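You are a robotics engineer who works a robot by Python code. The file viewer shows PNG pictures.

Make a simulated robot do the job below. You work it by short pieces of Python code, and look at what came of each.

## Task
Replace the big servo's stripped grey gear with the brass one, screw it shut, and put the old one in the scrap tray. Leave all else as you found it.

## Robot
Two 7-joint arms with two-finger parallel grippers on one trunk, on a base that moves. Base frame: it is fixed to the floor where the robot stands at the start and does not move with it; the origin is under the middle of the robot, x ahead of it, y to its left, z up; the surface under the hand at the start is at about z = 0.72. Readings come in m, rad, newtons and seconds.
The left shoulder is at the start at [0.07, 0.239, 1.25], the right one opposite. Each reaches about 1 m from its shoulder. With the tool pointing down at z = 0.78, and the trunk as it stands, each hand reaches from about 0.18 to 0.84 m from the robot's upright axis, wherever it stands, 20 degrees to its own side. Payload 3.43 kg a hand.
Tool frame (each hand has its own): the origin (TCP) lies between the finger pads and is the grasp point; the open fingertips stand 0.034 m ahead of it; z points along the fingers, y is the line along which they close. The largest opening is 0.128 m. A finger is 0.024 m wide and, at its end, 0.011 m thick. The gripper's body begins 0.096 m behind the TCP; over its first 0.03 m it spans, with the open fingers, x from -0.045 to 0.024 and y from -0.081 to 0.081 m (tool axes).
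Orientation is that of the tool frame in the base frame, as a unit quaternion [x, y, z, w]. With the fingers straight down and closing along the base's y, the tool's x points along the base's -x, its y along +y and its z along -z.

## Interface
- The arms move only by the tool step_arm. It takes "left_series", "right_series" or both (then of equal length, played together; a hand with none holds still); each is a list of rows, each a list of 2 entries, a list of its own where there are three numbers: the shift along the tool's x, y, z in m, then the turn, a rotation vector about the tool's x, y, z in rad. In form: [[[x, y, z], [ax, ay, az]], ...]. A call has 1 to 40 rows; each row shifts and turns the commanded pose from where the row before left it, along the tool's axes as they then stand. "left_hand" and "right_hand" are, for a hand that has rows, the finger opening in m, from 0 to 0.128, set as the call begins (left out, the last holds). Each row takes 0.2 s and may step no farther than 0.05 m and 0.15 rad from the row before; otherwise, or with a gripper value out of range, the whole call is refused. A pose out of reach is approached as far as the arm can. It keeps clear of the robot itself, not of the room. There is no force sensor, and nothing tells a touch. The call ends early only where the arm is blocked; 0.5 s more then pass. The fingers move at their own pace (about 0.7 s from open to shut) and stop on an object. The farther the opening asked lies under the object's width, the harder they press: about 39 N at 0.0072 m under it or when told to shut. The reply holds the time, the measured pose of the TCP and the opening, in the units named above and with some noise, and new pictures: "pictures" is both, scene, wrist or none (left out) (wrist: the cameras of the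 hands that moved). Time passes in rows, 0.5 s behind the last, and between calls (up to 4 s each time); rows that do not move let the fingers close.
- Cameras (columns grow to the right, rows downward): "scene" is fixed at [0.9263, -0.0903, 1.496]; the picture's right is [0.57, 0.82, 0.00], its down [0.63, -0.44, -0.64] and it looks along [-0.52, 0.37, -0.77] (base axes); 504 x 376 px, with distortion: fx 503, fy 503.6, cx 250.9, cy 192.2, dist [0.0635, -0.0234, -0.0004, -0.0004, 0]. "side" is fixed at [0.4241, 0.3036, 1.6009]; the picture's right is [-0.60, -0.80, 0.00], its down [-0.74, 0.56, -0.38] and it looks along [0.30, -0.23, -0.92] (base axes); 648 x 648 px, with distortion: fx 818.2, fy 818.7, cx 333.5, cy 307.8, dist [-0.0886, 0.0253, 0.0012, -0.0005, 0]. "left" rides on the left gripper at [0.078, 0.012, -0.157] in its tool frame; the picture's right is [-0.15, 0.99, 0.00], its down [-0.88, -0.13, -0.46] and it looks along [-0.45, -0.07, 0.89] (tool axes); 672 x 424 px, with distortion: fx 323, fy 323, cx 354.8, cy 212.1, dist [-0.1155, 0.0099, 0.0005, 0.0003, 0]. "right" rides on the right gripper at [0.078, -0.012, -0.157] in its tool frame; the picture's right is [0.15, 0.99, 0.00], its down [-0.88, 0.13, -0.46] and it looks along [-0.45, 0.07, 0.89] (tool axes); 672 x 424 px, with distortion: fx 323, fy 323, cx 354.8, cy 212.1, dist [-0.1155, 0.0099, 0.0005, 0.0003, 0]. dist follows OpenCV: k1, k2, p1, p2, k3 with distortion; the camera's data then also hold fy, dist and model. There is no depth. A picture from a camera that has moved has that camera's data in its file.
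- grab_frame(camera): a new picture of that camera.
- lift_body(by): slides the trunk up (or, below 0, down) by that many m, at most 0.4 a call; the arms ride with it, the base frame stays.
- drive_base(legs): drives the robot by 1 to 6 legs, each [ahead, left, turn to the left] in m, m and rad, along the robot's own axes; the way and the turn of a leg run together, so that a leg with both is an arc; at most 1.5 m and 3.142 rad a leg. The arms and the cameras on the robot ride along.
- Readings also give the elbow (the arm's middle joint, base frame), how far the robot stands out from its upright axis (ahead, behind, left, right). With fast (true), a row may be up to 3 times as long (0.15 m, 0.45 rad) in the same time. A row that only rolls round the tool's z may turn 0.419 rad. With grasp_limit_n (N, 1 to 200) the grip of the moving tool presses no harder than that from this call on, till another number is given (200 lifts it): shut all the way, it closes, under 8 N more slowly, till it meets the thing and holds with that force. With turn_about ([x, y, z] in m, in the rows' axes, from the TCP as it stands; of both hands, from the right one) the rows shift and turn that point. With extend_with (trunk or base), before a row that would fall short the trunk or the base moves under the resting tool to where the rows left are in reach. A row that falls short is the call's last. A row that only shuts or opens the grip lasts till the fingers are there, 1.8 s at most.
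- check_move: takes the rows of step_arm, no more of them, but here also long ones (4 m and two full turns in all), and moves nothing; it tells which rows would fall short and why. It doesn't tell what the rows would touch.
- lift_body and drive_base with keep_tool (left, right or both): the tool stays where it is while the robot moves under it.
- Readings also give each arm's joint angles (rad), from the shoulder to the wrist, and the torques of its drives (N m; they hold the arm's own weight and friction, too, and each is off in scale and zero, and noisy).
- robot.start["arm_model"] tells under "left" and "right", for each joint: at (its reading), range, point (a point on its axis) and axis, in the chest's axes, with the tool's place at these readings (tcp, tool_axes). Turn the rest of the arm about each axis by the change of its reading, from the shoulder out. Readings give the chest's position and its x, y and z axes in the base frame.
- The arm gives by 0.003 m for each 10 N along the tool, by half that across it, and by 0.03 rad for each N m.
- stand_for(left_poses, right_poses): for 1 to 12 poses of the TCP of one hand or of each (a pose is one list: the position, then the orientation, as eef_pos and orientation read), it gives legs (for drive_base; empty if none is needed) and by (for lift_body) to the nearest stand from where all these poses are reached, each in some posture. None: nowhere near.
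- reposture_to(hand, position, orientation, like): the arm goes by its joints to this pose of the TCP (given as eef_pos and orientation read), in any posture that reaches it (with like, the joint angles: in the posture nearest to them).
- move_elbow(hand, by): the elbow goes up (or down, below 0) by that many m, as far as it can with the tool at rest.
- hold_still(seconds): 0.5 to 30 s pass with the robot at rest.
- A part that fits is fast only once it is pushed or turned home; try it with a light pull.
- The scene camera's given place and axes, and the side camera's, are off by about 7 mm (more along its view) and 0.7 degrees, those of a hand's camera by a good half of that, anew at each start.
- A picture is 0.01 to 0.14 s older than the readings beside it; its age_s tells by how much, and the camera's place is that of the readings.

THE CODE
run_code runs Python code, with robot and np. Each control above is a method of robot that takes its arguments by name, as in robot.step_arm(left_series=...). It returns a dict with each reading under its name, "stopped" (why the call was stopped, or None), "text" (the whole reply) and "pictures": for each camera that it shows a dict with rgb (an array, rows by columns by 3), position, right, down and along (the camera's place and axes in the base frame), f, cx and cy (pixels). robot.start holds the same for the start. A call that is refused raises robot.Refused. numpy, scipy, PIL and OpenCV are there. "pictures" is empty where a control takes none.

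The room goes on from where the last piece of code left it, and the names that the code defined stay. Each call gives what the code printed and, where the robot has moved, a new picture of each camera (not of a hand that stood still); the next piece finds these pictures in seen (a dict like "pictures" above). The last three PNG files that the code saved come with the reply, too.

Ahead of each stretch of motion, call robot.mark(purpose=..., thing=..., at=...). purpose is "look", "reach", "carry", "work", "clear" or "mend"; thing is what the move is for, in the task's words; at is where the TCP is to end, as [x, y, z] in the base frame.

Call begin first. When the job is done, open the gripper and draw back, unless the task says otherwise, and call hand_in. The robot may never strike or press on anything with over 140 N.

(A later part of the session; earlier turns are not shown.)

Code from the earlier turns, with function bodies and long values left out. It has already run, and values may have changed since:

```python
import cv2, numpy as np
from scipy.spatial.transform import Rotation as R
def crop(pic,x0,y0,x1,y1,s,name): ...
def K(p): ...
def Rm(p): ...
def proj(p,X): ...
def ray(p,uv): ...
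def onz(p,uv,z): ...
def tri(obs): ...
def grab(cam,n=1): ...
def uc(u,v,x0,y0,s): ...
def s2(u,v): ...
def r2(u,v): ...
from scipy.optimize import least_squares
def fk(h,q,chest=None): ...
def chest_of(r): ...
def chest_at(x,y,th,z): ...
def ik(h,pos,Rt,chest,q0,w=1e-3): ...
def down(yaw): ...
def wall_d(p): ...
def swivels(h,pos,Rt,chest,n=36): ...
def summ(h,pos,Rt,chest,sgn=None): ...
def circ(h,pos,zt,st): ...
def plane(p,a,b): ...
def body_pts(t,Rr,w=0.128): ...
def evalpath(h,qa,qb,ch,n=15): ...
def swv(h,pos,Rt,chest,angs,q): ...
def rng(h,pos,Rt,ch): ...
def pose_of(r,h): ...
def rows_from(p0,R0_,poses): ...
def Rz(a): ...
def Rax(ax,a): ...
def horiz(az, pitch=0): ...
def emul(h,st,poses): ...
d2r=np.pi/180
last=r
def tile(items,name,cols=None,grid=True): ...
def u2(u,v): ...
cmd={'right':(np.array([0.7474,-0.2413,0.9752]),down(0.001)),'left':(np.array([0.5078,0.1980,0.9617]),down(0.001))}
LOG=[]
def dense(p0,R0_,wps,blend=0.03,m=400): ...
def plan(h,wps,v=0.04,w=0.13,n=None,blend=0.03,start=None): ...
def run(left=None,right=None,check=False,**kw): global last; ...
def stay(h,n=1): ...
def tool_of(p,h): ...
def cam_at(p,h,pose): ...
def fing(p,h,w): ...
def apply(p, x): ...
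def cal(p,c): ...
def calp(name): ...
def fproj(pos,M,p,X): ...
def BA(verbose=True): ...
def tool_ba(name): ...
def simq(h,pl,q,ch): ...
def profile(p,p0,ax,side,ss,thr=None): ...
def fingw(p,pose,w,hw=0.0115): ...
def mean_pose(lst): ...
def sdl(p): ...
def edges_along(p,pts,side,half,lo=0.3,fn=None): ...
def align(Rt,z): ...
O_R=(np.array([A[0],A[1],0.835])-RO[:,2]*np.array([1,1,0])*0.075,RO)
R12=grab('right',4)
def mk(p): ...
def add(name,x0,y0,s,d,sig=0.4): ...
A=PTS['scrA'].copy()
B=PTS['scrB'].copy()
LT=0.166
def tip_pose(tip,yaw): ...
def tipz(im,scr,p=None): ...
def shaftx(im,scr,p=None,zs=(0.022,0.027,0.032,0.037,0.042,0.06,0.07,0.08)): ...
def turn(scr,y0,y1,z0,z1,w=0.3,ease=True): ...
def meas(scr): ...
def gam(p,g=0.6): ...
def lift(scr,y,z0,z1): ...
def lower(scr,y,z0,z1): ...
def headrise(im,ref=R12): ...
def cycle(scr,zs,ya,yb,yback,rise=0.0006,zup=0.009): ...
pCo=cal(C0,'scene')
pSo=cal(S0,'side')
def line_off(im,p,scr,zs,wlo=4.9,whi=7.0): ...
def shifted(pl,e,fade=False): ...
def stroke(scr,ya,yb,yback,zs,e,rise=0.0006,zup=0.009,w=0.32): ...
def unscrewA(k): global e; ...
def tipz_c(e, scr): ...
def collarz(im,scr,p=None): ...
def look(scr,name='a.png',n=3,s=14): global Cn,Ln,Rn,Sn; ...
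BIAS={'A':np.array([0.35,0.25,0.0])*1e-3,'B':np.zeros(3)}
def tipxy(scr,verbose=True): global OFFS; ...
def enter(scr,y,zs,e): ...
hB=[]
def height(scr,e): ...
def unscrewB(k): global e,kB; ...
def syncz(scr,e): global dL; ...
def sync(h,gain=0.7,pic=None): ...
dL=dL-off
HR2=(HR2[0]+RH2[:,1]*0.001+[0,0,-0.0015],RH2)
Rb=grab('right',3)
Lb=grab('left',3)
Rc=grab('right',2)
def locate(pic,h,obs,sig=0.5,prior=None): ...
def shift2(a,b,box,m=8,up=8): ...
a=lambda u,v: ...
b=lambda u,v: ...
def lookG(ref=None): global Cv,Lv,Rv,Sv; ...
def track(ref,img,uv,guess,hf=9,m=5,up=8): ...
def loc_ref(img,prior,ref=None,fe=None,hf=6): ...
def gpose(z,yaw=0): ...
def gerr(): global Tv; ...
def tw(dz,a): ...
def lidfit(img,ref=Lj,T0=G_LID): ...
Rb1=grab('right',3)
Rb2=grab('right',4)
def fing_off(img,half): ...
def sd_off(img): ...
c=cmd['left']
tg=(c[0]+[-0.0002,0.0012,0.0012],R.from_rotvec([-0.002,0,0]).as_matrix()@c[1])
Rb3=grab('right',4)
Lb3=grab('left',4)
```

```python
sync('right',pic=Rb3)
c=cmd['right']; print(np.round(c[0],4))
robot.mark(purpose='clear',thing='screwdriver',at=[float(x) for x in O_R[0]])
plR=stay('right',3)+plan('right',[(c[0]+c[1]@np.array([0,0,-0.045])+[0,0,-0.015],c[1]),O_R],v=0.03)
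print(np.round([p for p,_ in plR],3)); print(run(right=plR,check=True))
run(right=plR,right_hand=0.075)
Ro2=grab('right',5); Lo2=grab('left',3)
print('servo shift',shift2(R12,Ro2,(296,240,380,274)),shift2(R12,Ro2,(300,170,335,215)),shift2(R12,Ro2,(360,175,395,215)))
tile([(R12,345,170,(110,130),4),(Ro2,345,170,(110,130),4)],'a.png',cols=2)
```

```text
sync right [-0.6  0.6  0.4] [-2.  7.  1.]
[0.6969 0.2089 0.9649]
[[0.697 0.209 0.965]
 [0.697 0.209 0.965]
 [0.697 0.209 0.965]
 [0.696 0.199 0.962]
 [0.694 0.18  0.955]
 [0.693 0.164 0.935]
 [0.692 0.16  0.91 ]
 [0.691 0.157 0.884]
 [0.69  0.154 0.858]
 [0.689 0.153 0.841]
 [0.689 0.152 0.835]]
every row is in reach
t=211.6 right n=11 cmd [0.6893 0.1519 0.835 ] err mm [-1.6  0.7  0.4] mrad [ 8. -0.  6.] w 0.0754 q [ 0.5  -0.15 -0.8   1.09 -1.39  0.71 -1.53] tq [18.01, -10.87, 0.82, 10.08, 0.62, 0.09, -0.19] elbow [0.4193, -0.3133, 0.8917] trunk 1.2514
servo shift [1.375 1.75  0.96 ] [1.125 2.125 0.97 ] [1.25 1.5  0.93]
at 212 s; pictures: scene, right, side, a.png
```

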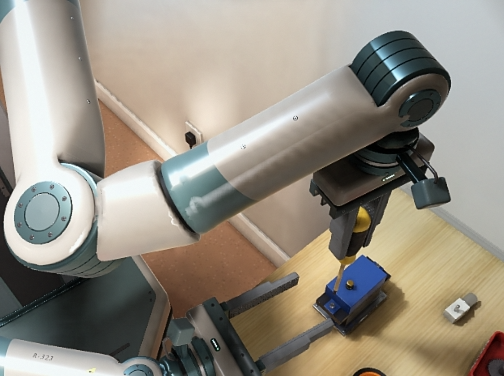

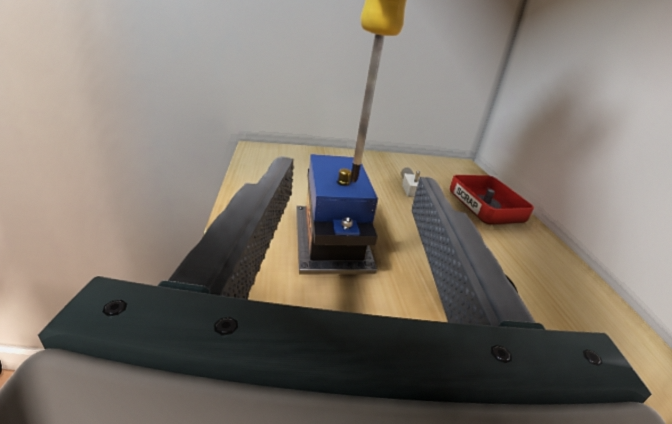

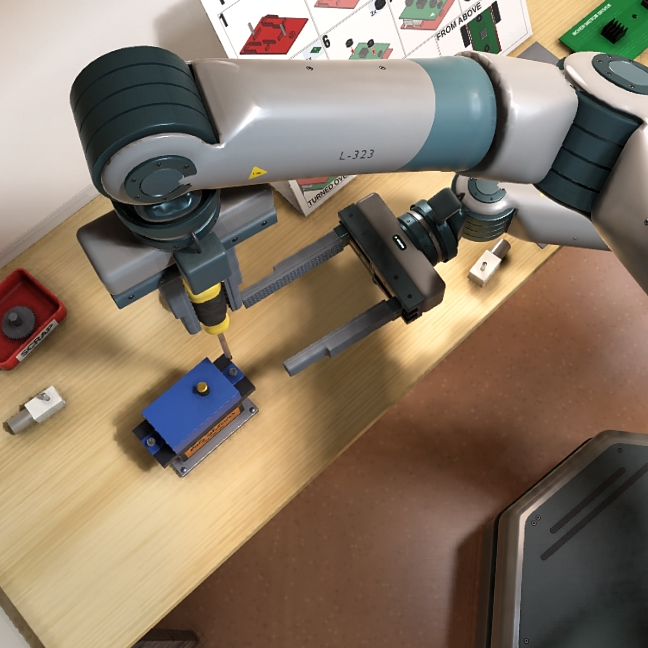

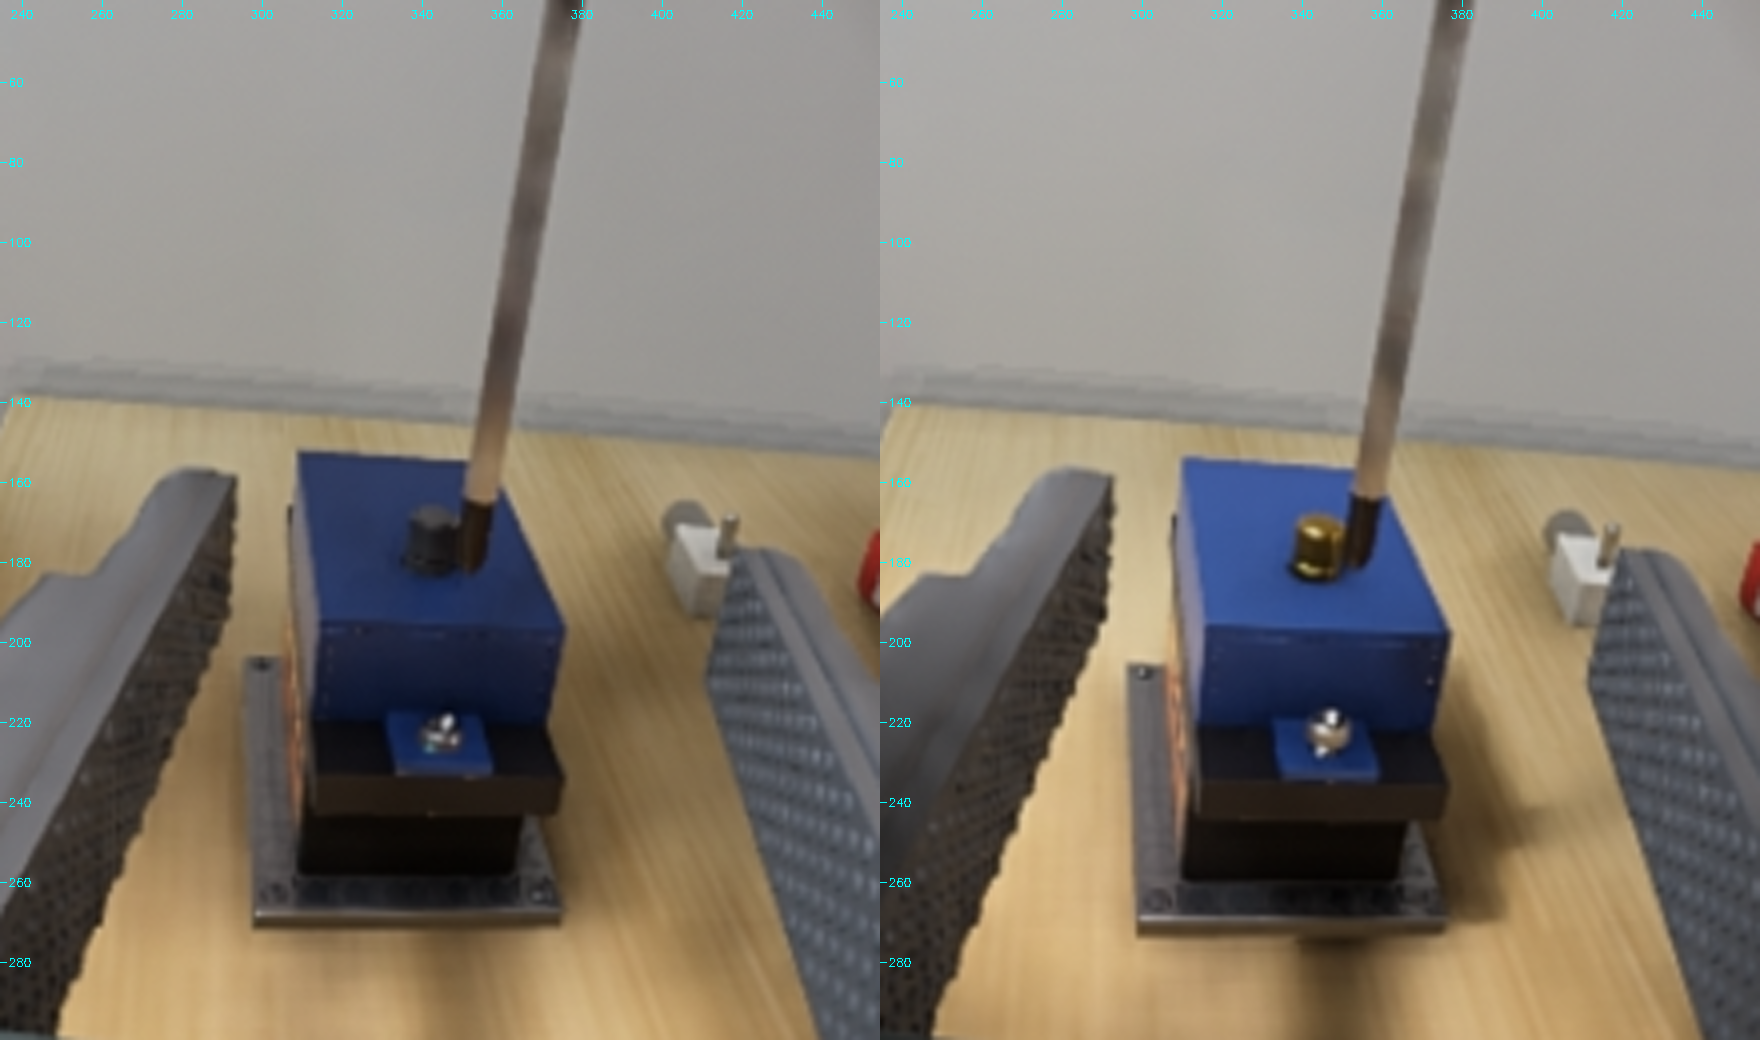

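```python
pRo0=calp('R12')
RF=[((309.3,152.5),0.7952),((314.5,195.5),0.7952),((375.8,196.5),0.7952),((375.5,234),0.7703),((313,242),0.7603),((298,270),0.7215),((375,270),0.7215),((296,204),0.7245),((407,170),0.735),((480,203),0.735),((500,213),0.73)]
def refit(img):
    X=[];ob=[]
    for uv,z in RF:
        q,mx=track(R12,img,uv,np.array(uv)+[1.3,1.7],hf=6,m=4)
        if mx>0.85: X.append(np.ravel(onz(pRo0,uv,z))); ob.append(q)
    X=np.array(X);ob=np.array(ob)
    f=lambda x:np.r_[((proj(apply(pRo0,x),X)-ob)/0.25).ravel(),x[:3]/0.0015,x[3:]/0.005]
    s=least_squares(f,np.zeros(6),x_scale=1e-3,loss='soft_l1'); print(len(X),np.round(s.x*1000,1),'rms',np.round(np.sqrt((s.fun[:-6]**2).mean())*0.25,2)); return apply(pRo0,s.x)
pRo=refit(Ro2); print(proj(pRo0,A),proj(pRo,A),proj(pRo0,B+[0,0,0.04]),proj(pRo,B+[0,0,0.04]))
print('head rise',headrise(Ro2))
sync('left',pic=Lo2)
LT=0.1647
Rn=Ro2;Sn=grab('side',3);Cn=grab('scene',3)
sA=A+[0,0,0.04]
for im,p in ((Rn,pRo),(Cn,pCo),(Sn,pSo)): print(np.round(line_off(im,p,A,np.arange(0.056,0.075,0.002))[0]*1000,2), np.round(line_off(im,p,A,np.arange(0.07,0.09,0.002))[0]*1000,2))
print('tip z',tipz(Rn,A+[0,0,0.03]),collarz(Rn,A+[0,0,0.035])-0.1005,cmd['left'][0])
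dL=np.array([0.,0.,0.])
for y1 in (233,225):
  for y0 in (-97,-90):
    pl=plan('left',[tip_pose(A+[0,0,0.012],y1*d2r)],n=9)+turn(A,y1*d2r,y0*d2r,0,-0.002,w=0.32)
    print(y1,y0,run(left=pl,check=True))
```

```text
11 [-1.3  1.2  0.1  9.6  0.7 -2.2] rms 1.0
[[344.9056 222.9478]] [[346.2222 224.5491]] [[334.5406 131.306 ]] [[335.7538 133.3108]]
head rise (3.22, (1.625, -1.75, 0.89), (1.375, 1.75, 0.96))
  sync left [ 0.1  0.3 -1.4] [1. 8. 3.]
0.45 0.55
-0.55 0.05
0.9 0.9
tip z 0.8171269188423618 0.8376269188423631 [0.6976 0.2271 0.9811]
233 -97 left hand would fall short: row 7, 8, 9, 10, 11, 12, 13, 14, 15, 16, 17, 18, 19, 20, 21, 22, 23, 24, 25, 26, 27, 28 (row 7: the arm would meet the robot's body; short by 0.005 m and 0.192 rad; another posture of the arm reaches the last pose; with extend_with the robot looks for a place from which the rows are in reach)
233 -90 left hand would fall short: row 7, 8, 9, 10, 11, 12, 13, 14, 15, 16, 17, 18, 19, 20, 21, 22, 23, 24, 25, 26, 27, 28 (row 7: the arm would meet the robot's body; short by 0.005 m and 0.192 rad; another posture of the arm reaches the last pose; with extend_with the robot looks for a place from which the rows are in reach)
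225 -97 left hand would fall short: row 7, 8, 9, 10, 11, 12, 13, 14, 15, 16, 17, 18, 19, 20, 21, 22, 23, 24, 25, 26, 27, 28 (row 7: the arm would meet the robot's body; short by 0.006 m and 0.175 rad; another posture of the arm reaches the last pose; with extend_with the robot looks for a place from which the rows are in reach)
225 -90 left hand would fall short: row 7, 8, 9, 10, 11, 12, 13, 14, 15, 16, 17, 18, 19, 20, 21, 22, 23, 24, 25, 26, 27, 28 (row 7: the arm would meet the robot's body; short by 0.006 m and 0.175 rad; another posture of the arm reaches the last pose; with extend_with the robot looks for a place from which the rows are in reach)
at 212 s; pictures: scene, side
```

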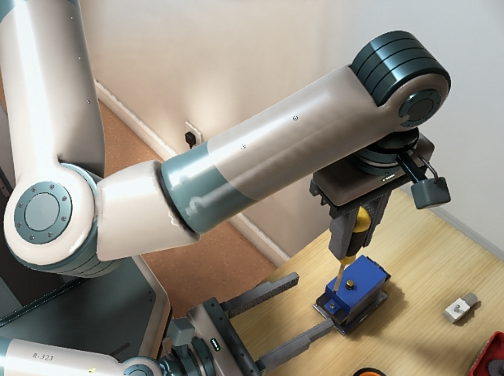

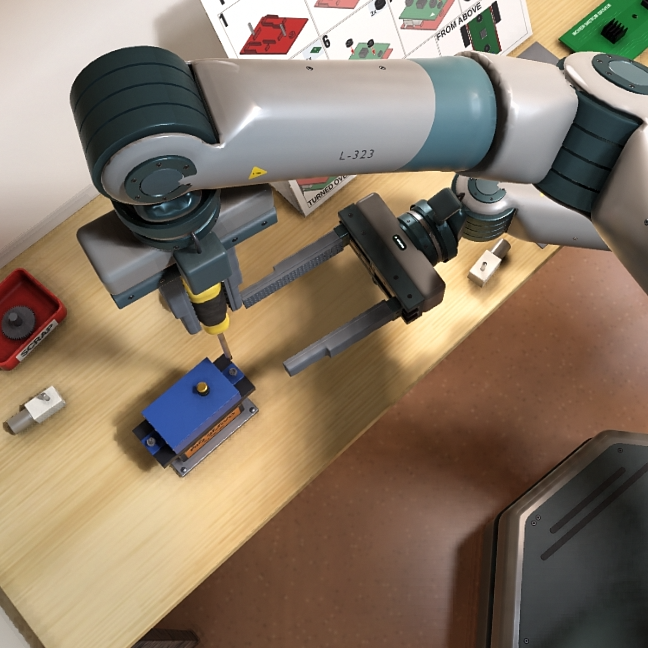

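```python
for uv,z in RF:
    q,mx=track(R12,Ro2,uv,np.array(uv)+[1.3,1.7],hf=6,m=4); print(uv,np.round(q-uv,2),round(mx,2),np.round(proj(pRo,np.ravel(onz(pRo0,uv,z)))[0]-q,2))
c=cmd['left']
for yw in (175,150,120,90):
    pl=plan('left',[tip_pose(np.r_[A[:2]+[0,0.01],0.825],175*d2r),tip_pose(np.r_[B[:2],0.825],yw*d2r)],v=0.025)
    print(yw,len(pl),run(left=pl,check=True))
    pl2=pl+plan('left',[tip_pose(B+[0,0,0.012],240*d2r)],start=pl[-1],w=0.3)
    print('   ',run(left=pl2,check=True))
# swivel options at B
```

```text
(309.3, 152.5) [0.93 1.7 ] 0.93 [0.28 0.16]
(314.5, 195.5) [1.55 1.7 ] 0.97 [-0.12 -0.23]
(375.8, 196.5) [1.43 1.32] 0.95 [-0.08  0.37]
(375.5, 234) [1.18 1.7 ] 0.99 [ 0.13 -0.01]
(313, 242) [1.05 1.45] 0.98 [0.19 0.1 ]
(298, 270) [1.18 1.57] 0.97 [-0.2   0.14]
(375, 270) [1.18 2.07] 0.94 [-0.12 -0.14]
(296, 204) [1.05 2.07] 0.89 [-0.17 -0.16]
(407, 170) [0.3  2.32] 0.98 [0.36 0.11]
(480, 203) [0.3  2.57] 0.94 [ 0.39 -0.16]
(500, 213) [5.3  2.57] 0.99 [-4.61 -0.15]
175 7 every row is in reach
    every row is in reach
150 7 every row is in reach
    every row is in reach
120 10 every row is in reach
    every row is in reach
90 14 every row is in reach
    every row is in reach
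at 212 s; pictures: scene, side
```

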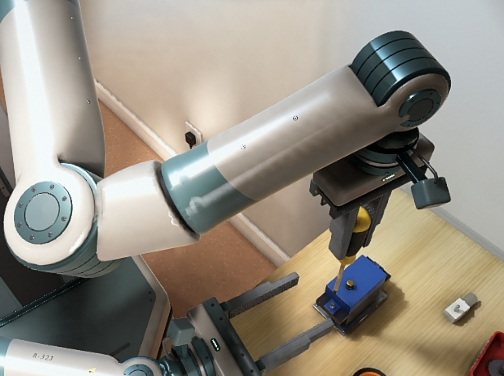

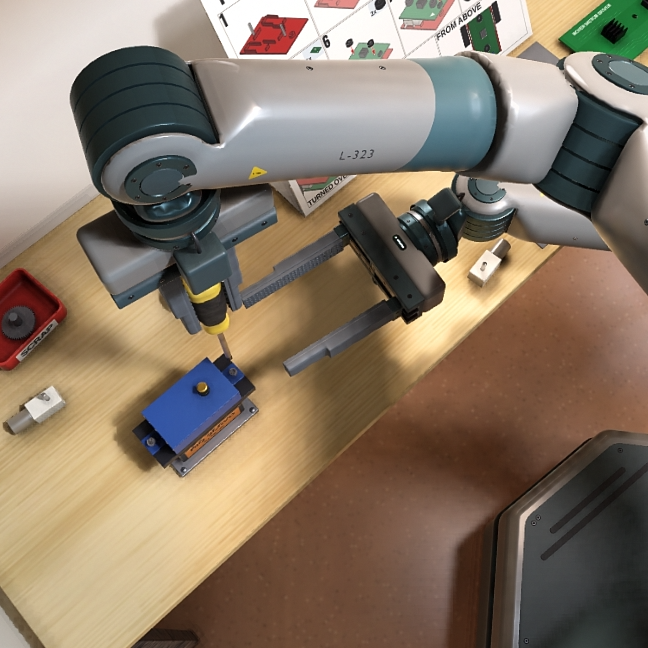

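```python
RF=RF[:-1]; pRo=refit(Ro2)
robot.mark(purpose='carry',thing='screwdriver',at=[float(x) for x in B+[0,0,LT+0.012]])
pl=plan('left',[tip_pose(np.r_[A[:2]+[0,0.012],0.824],175*d2r),tip_pose(np.r_[B[:2]+[0.001,0],0.824],175*d2r)],v=0.025)
print(np.round([p-[0,0,LT] for p,_ in pl],3))
run(left=pl)
if last['left_elbow'][2]<1.28:
    r=robot.move_elbow(hand='left',by=float(1.35-last['left_elbow'][2])); last=r; print(r['text'])
```

```text
10 [-1.6  1.1 -0.2  9.1  2.  -1.7] rms 0.18
[[0.697 0.235 0.821]
 [0.695 0.252 0.823]
 [0.692 0.273 0.824]
 [0.69  0.295 0.824]
 [0.688 0.317 0.824]
 [0.686 0.331 0.824]
 [0.686 0.337 0.824]]
t=213.6 left n=7 cmd [0.6858 0.3366 0.9887] err mm [-0.5 -0.3 -1.7] mrad [-2.  0.  3.] w 0.0289 q [ 1.34 -0.23  1.33  1.74 -1.37 -1.79  1.6 ] tq [26.64, 1.1, -9.21, 0.28, 0.22, -0.14, 0.06] elbow [0.6115, 0.0111, 1.159] trunk 1.2513
time: 215.4
left_eef_pos: [0.6853, 0.3376, 0.9887]
left_orientation: [0.999, -0.042, 0.0, 0.001]
left_width: 0.0289
left_joint angles: [1.82, -0.194, 1.97, 1.738, -1.765, -1.194, 1.595]
left_joint torques: [26.22, -1.68, -9.3, -2.6, 0.12, -0.25, 0.05]
left_elbow: [0.6126, 0.0275, 1.3458]
right_eef_pos: [0.6881, 0.1527, 0.835]
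right_orientation: [0.538, 0.495, 0.502, -0.462]
right_width: 0.0754
right_joint angles: [0.496, -0.152, -0.792, 1.087, -1.4, 0.716, -1.532]
right_joint torques: [18.31, -9.95, 1.5, 9.12, 0.62, 0.13, -0.19]
right_elbow: [0.4208, -0.3126, 0.8946]
trunk travel left (down, up): [-0.731, 0.209]
robot x, y, heading: [0.1306, -0.1632, 0.0]
stands out: [0.659, 0.299, 0.564, 0.306]
chest position: [0.1326, -0.1591, 1.2529]
chest axes: [[1.0, 0.0027, -0.0043], [-0.0027, 1.0, -0.0013], [0.0043, 0.0013, 1.0]]
at 215 s; pictures: scene, left, side
```

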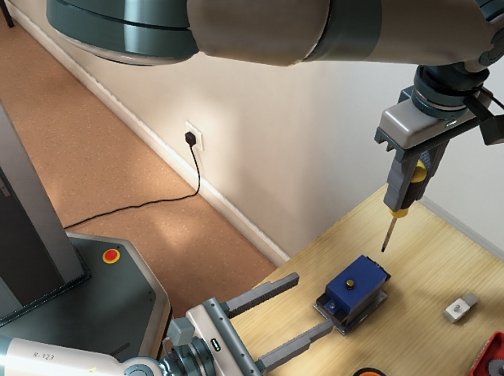

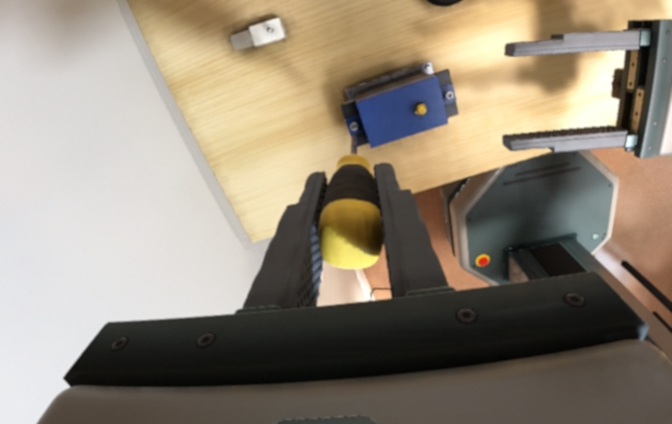

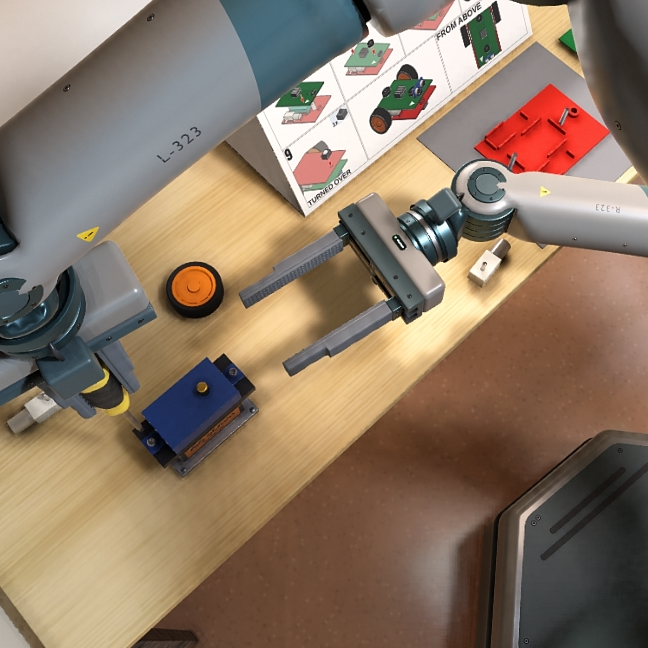

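```python
sync('left')
look(B)
def shaft(scr,z0):
    out=[]
    for zz in (z0+0.02,z0+0.07):
        zs_=np.arange(zz,zz+0.02,0.002); m=[line_off(im,p,scr,zs_) for im,p in ((Rn,pRo),(Cn,pCo))]
        o=np.array([x[0] for x in m]); M=np.array([x[1][:2] for x in m]); out.append(np.linalg.solve(M,o)); print('   z',round(zz+0.01,3),np.round(o*1000,2),np.round(out[-1]*1000,2))
    print('   lean mrad',np.round((out[1]-out[0])/0.05*1000)); return out
o=shaft(B,0.048); print(cmd['left'][0], np.round(R.from_matrix(cmd['left'][1]@down(175*d2r).T).as_rotvec()*1000))
print('height',collarz(Rn,B+[0,0,0.045])-0.1005, cmd['left'][0][2]-LT+0.0037)
Y1B=236*d2r; Y0B=-90*d2r; YRB=184*d2r
pl=plan('left',[tip_pose(B+[0,0,0.0105]-dL,Y1B)],w=0.14)
print(len(pl),run(left=pl+turn(B,Y1B,Y0B,0,-0.002,w=0.32),check=True))
```

```text
sync left [-0.6  0.9 -0.4] [-2.  0.  3.]
   z 0.078 [ 0.6 -0.3] [ 0.51 -1.51]
   z 0.128 [ 0.6  -0.05] [ 0.54 -1.05]
   lean mrad [1. 9.]
[0.6854 0.3372 0.9884] [-1.  0.  2.]
height 0.8260287872475075 0.8274247039719038
10 every row is in reach
at 215 s; pictures: scene, side, a.png
```

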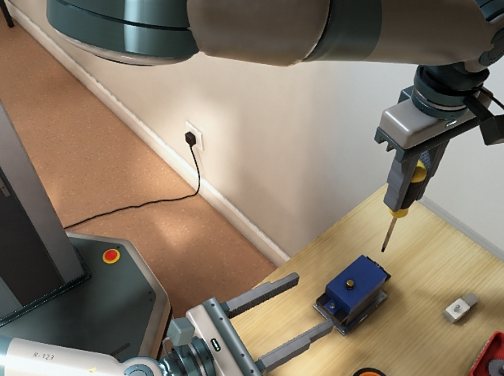

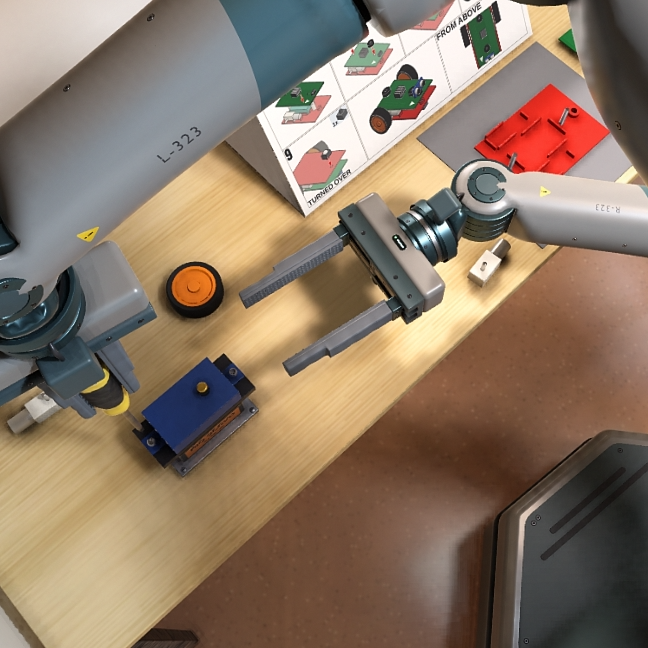

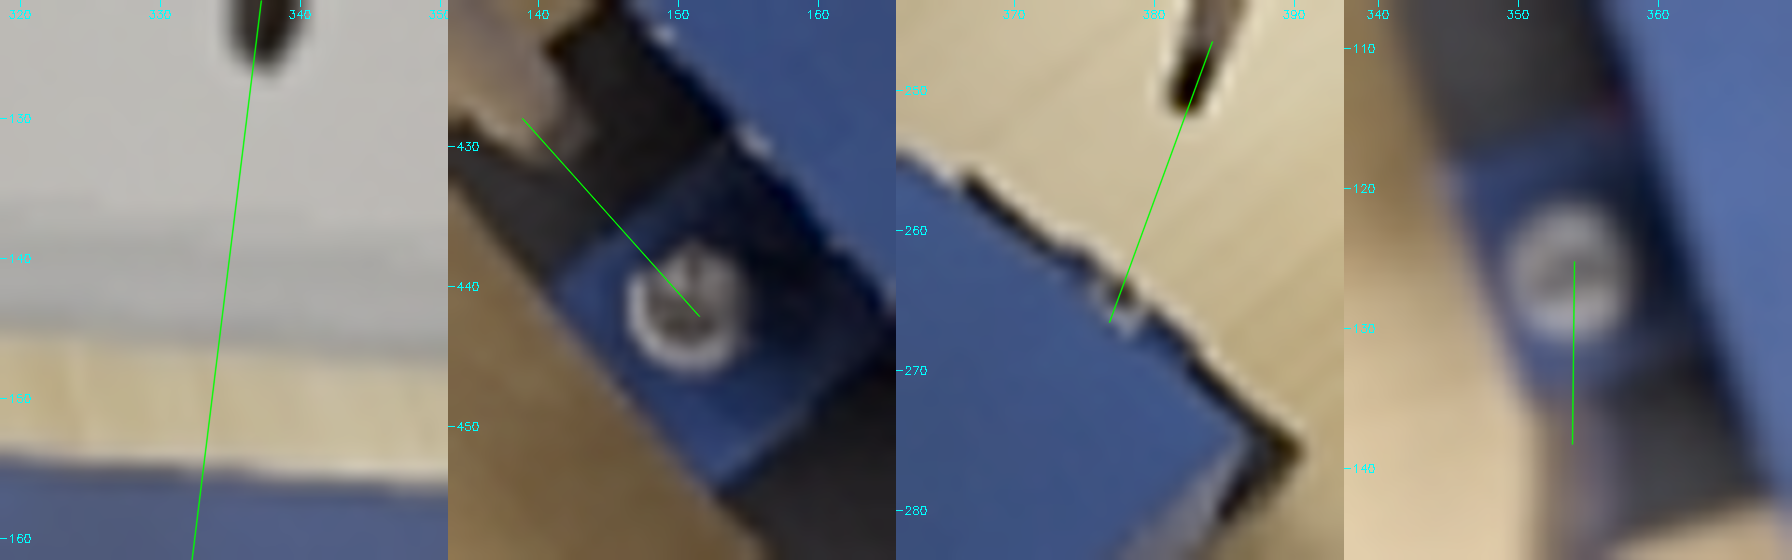

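```python
dL=np.array([-0.0005,0.0,-0.0014])
robot.mark(purpose='reach',thing='far lid screw',at=[float(x) for x in tip_pose(B+[0,0,-0.002]-dL,Y1B)[0]])
pl=plan('left',[tip_pose(B+[0,0,0.0095]-dL,Y1B)],w=0.14)
run(left=pl); look(B); e=tipxy(B); print(e, 'expected height',cmd['left'][0][2]+dL[2]-LT+0.0037)
```

```text
t=217.8 left n=10 cmd [0.6853 0.3366 0.9512] err mm [0.9 0.4 0.5] mrad [ 7. -1. -5.] w 0.0289 q [ 1.74 -0.21  1.95  1.74 -1.68 -1.2   2.63] tq [26.61, -1.14, -9.44, -1.51, 0.18, -0.04, -0.09] elbow [0.6186, 0.019, 1.3066] trunk 1.2501
  offs [1.7  0.05 1.4 ] xy [ 1.21 -0.84] res [-0.1  0.1  0.1] height 0.7896
[ 0.0012 -0.0008  0.    ] expected height 0.7888287872475068
at 218 s; pictures: scene, left, side, a.png
```

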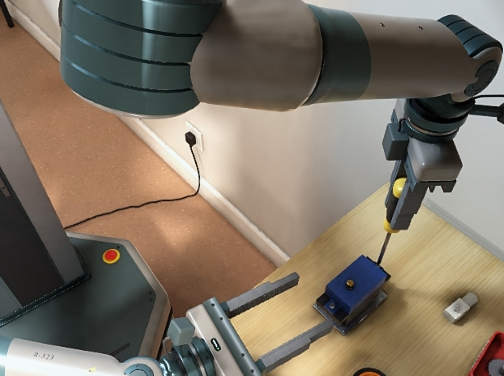

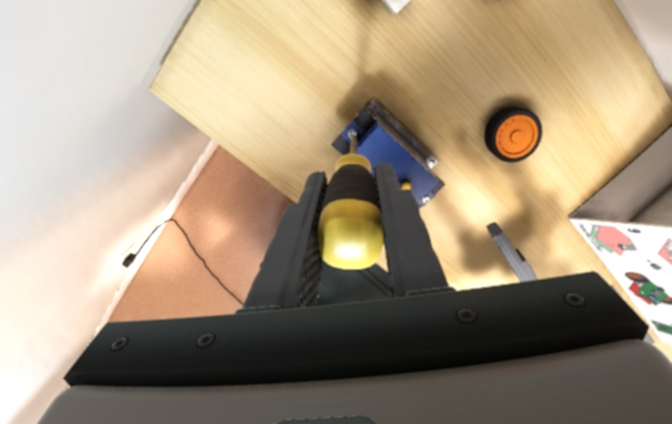

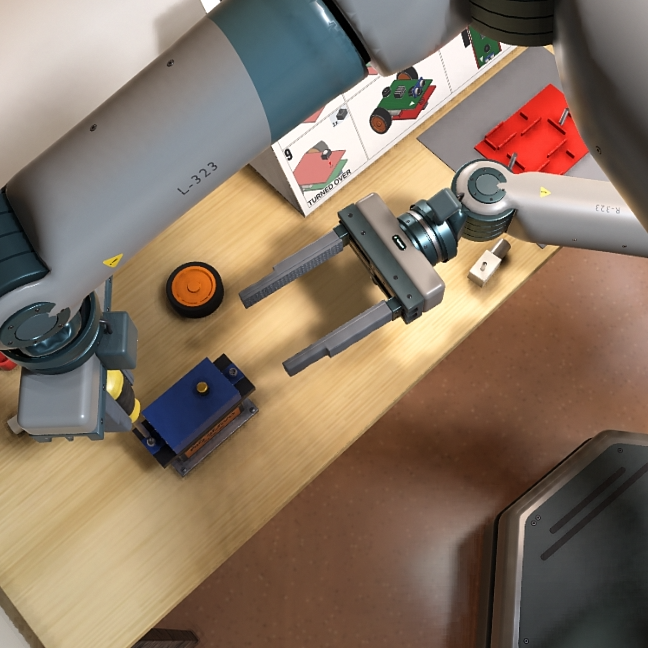

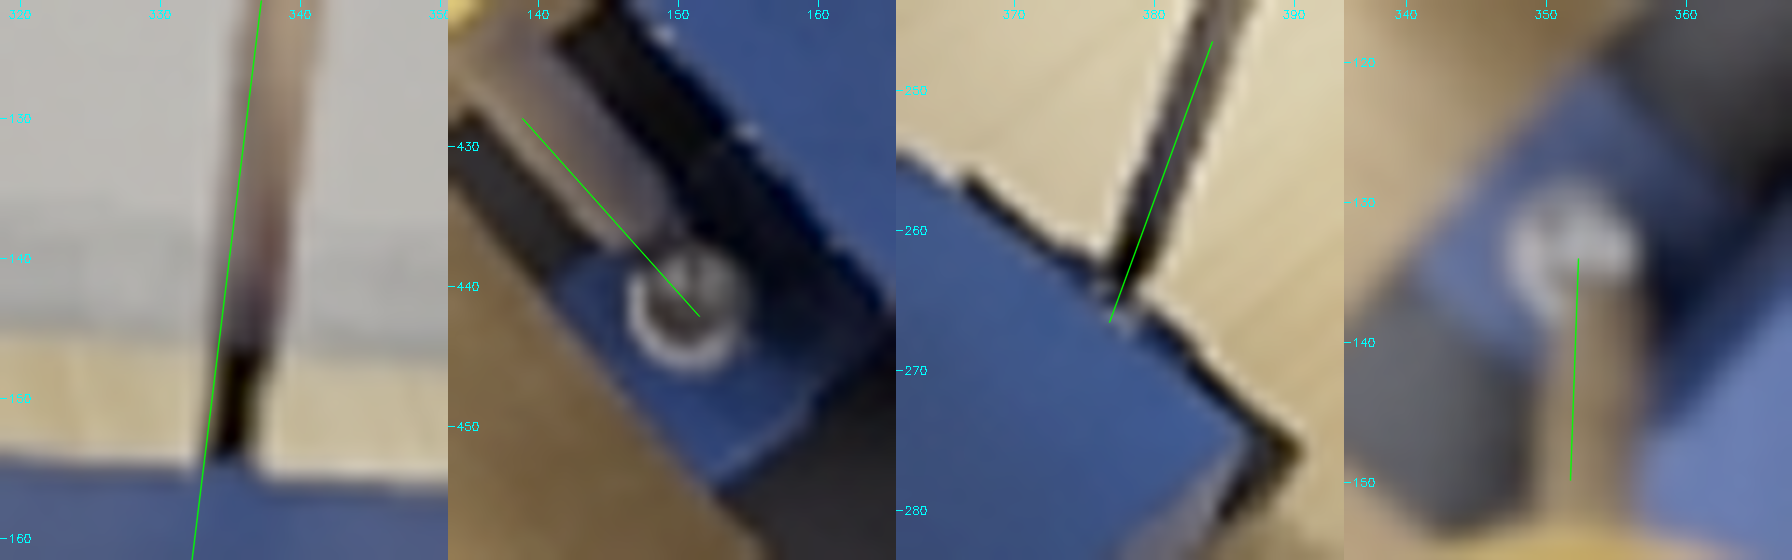

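```python
dL=dL+[0,0,0.0005]
zs=-0.0018
e2=enter(B,Y1B,zs,e); hT=[height(B,e2)]; print(hT,hB)
```

```text
t=218.8 left n=4 cmd [0.6841 0.3374 0.9394] err mm [ 1.1 -1.6  3.4] mrad [ 4.  0. -8.] w 0.0289 q [ 1.72 -0.2   1.96  1.73 -1.66 -1.19  2.62] tq [24.02, -0.17, -8.01, -2.06, 0.42, 0.07, -0.05] elbow [0.6183, 0.0245, 1.3014] trunk 1.2503
  offs [ 0.05 -1.25  0.3 ] xy [-0.49 -0.13] res [ 0.  -0.1 -0.1] height 0.78
[np.float64(0.7800287872475073)] [np.float64(0.7779), np.float64(0.7784), np.float64(0.7788), np.float64(0.7796), np.float64(0.7801), np.float64(0.7803)]
at 219 s; pictures: scene, left, side, seat.png
```

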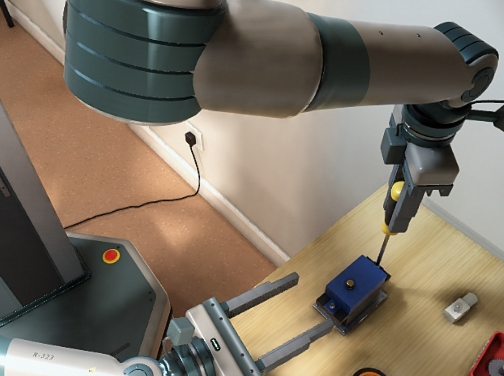

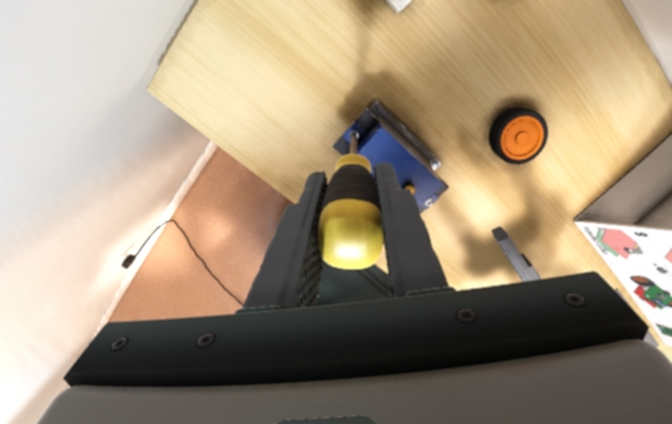

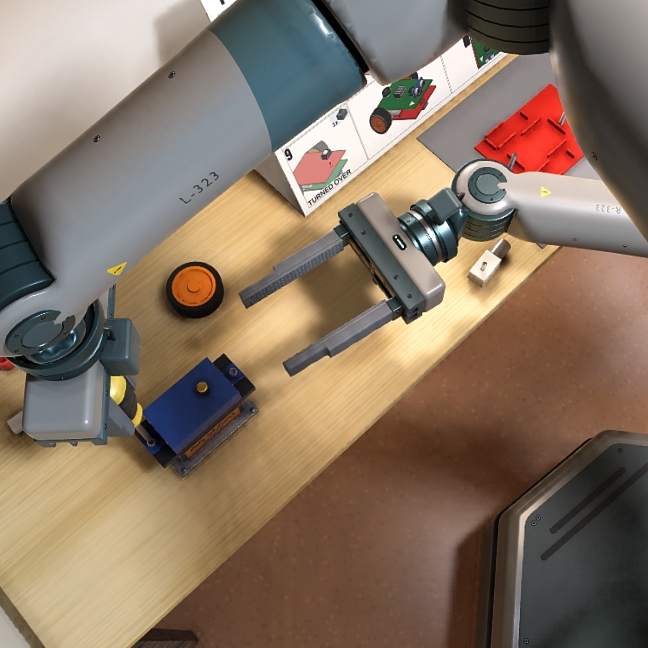

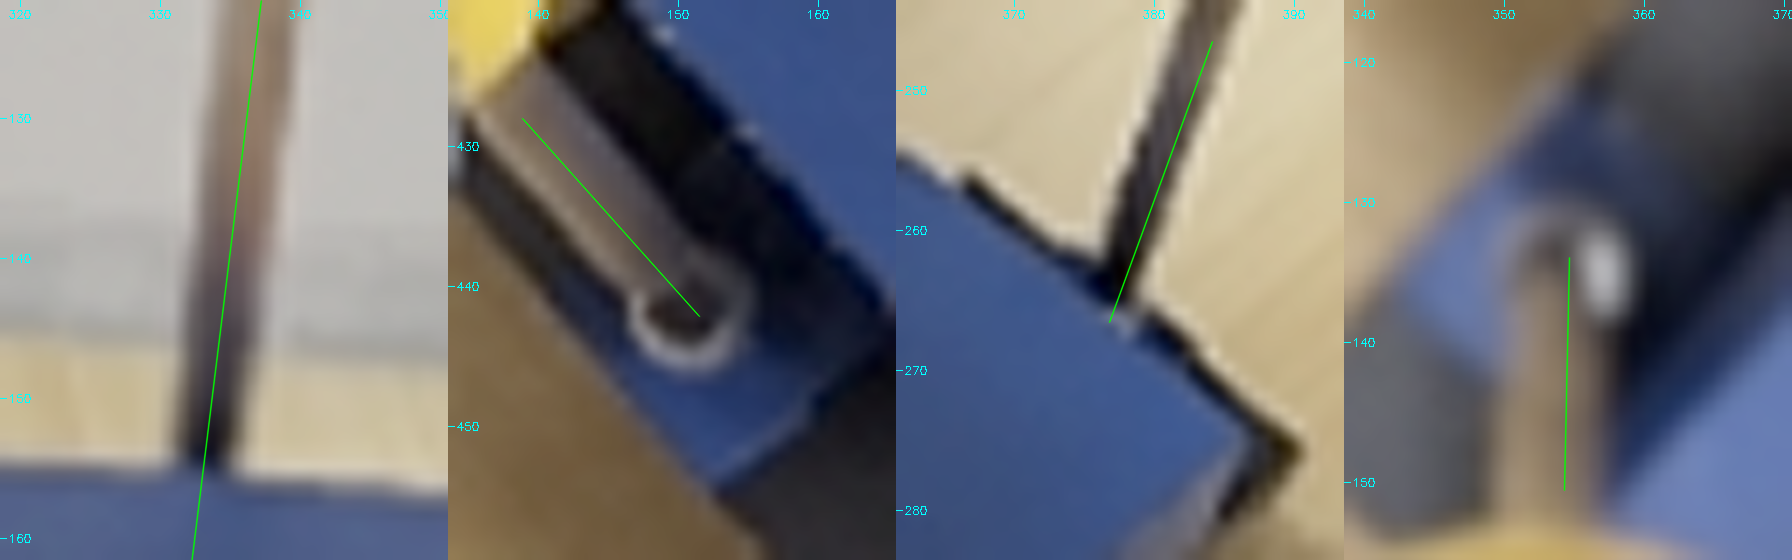

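```python
robot.mark(purpose='work',thing='far lid screw',at=[float(x) for x in tip_pose(B+[0,0,-0.004]-dL,Y1B)[0]])
e=stroke(B,Y1B,Y0B,YRB,zs,e,rise=-0.0006,zup=0.011); zs-=0.0006
print('hover expected',cmd['left'][0][2]+dL[2]-LT+0.0037)
HT=[Sn]
```

```text
t=227.2 left n=35 cmd [0.6853 0.3366 0.9498] err mm [ 1.7 -1.   0.5] mrad [ 0.  0. -8.] w 0.0289 q [ 1.75 -0.2   1.97  1.73 -1.69 -1.18  1.72] tq [26.89, -0.59, -8.93, -2.19, 0.15, -0.07, -0.01] elbow [0.6196, 0.0245, 1.3143] trunk 1.2488
  offs [ 1.3  -1.   -3.75] xy [ 0.69 -1.83] res [ 0.7 -1.6 -1.8] height 0.7872
hover expected 0.7879287872475069
at 227 s; pictures: scene, left, side, a.png
```

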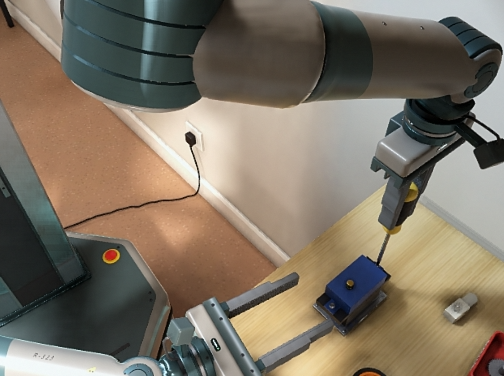

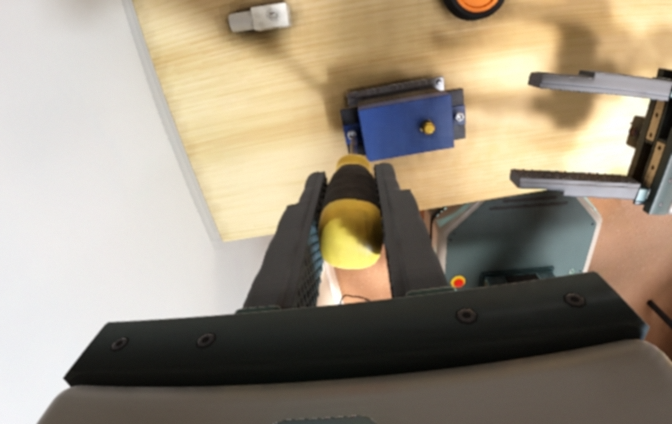

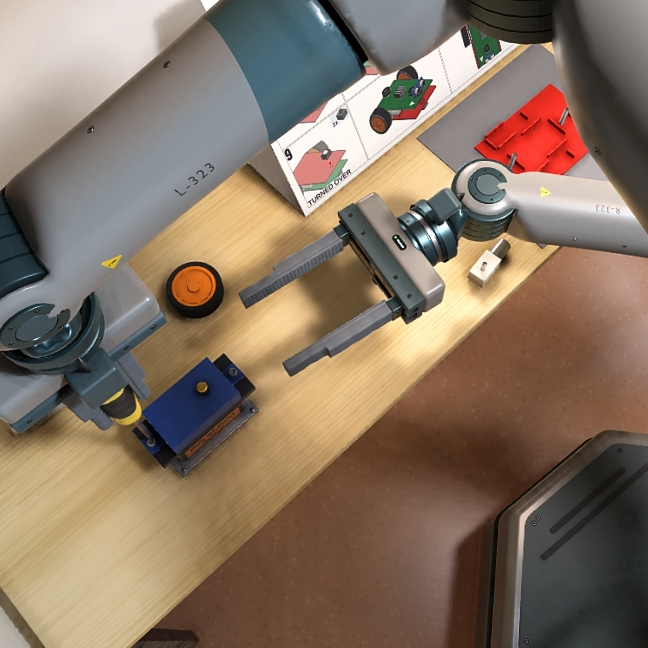

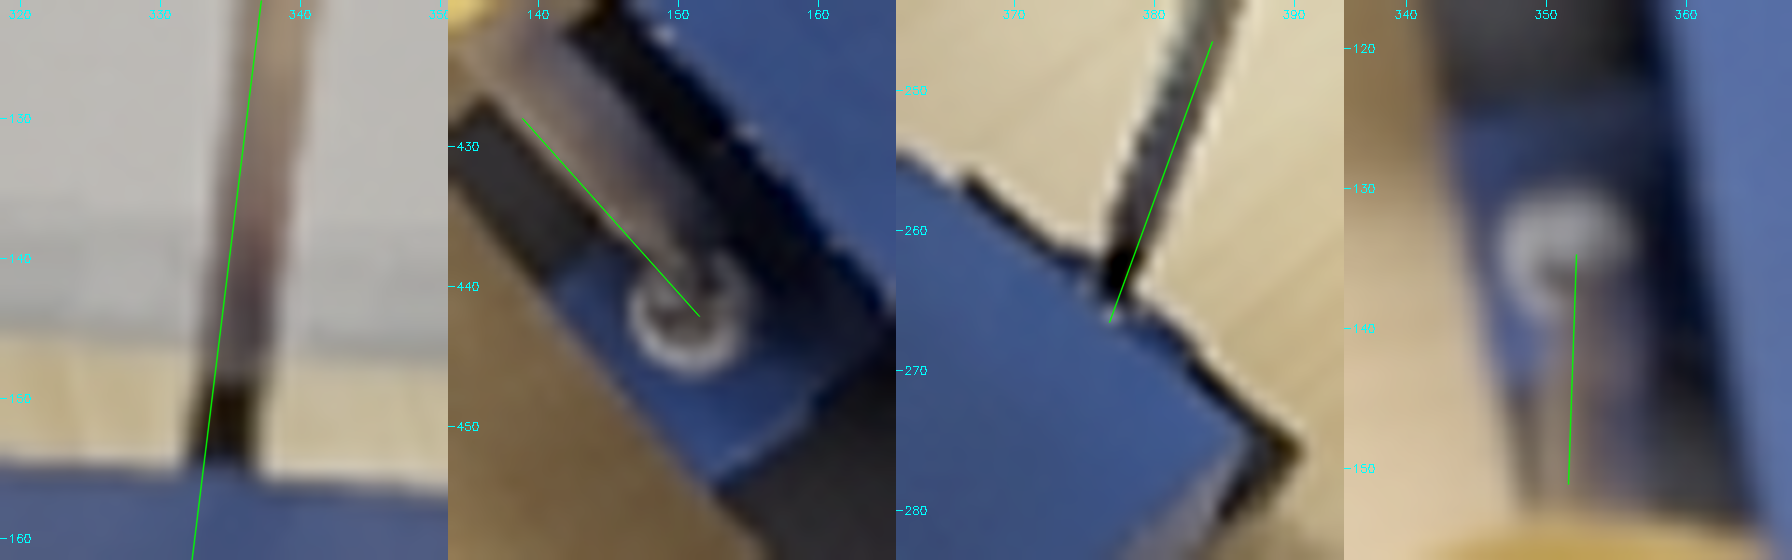

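```python
e=e*0.9
e2=enter(B,YRB,zs,e); hT.append(height(B,e2)); print(np.round(hT,4))
```

```text
t=228.4 left n=4 cmd [0.6847 0.3382 0.9388] err mm [ 1.3 -0.7  3.9] mrad [-0.  2. -6.] w 0.0289 q [ 1.73 -0.19  1.97  1.72 -1.68 -1.18  1.73] tq [23.56, -0.7, -7.04, -2.45, 0.57, -0.11, -0.03] elbow [0.6232, 0.0269, 1.3069] trunk 1.2488
  offs [ 0.7 -0.7  0.2] xy [ 0.14 -0.01] res [ 0.1 -0.1 -0.1] height 0.7792
[0.78   0.7792]
at 228 s; pictures: scene, left, side, seat.png
```

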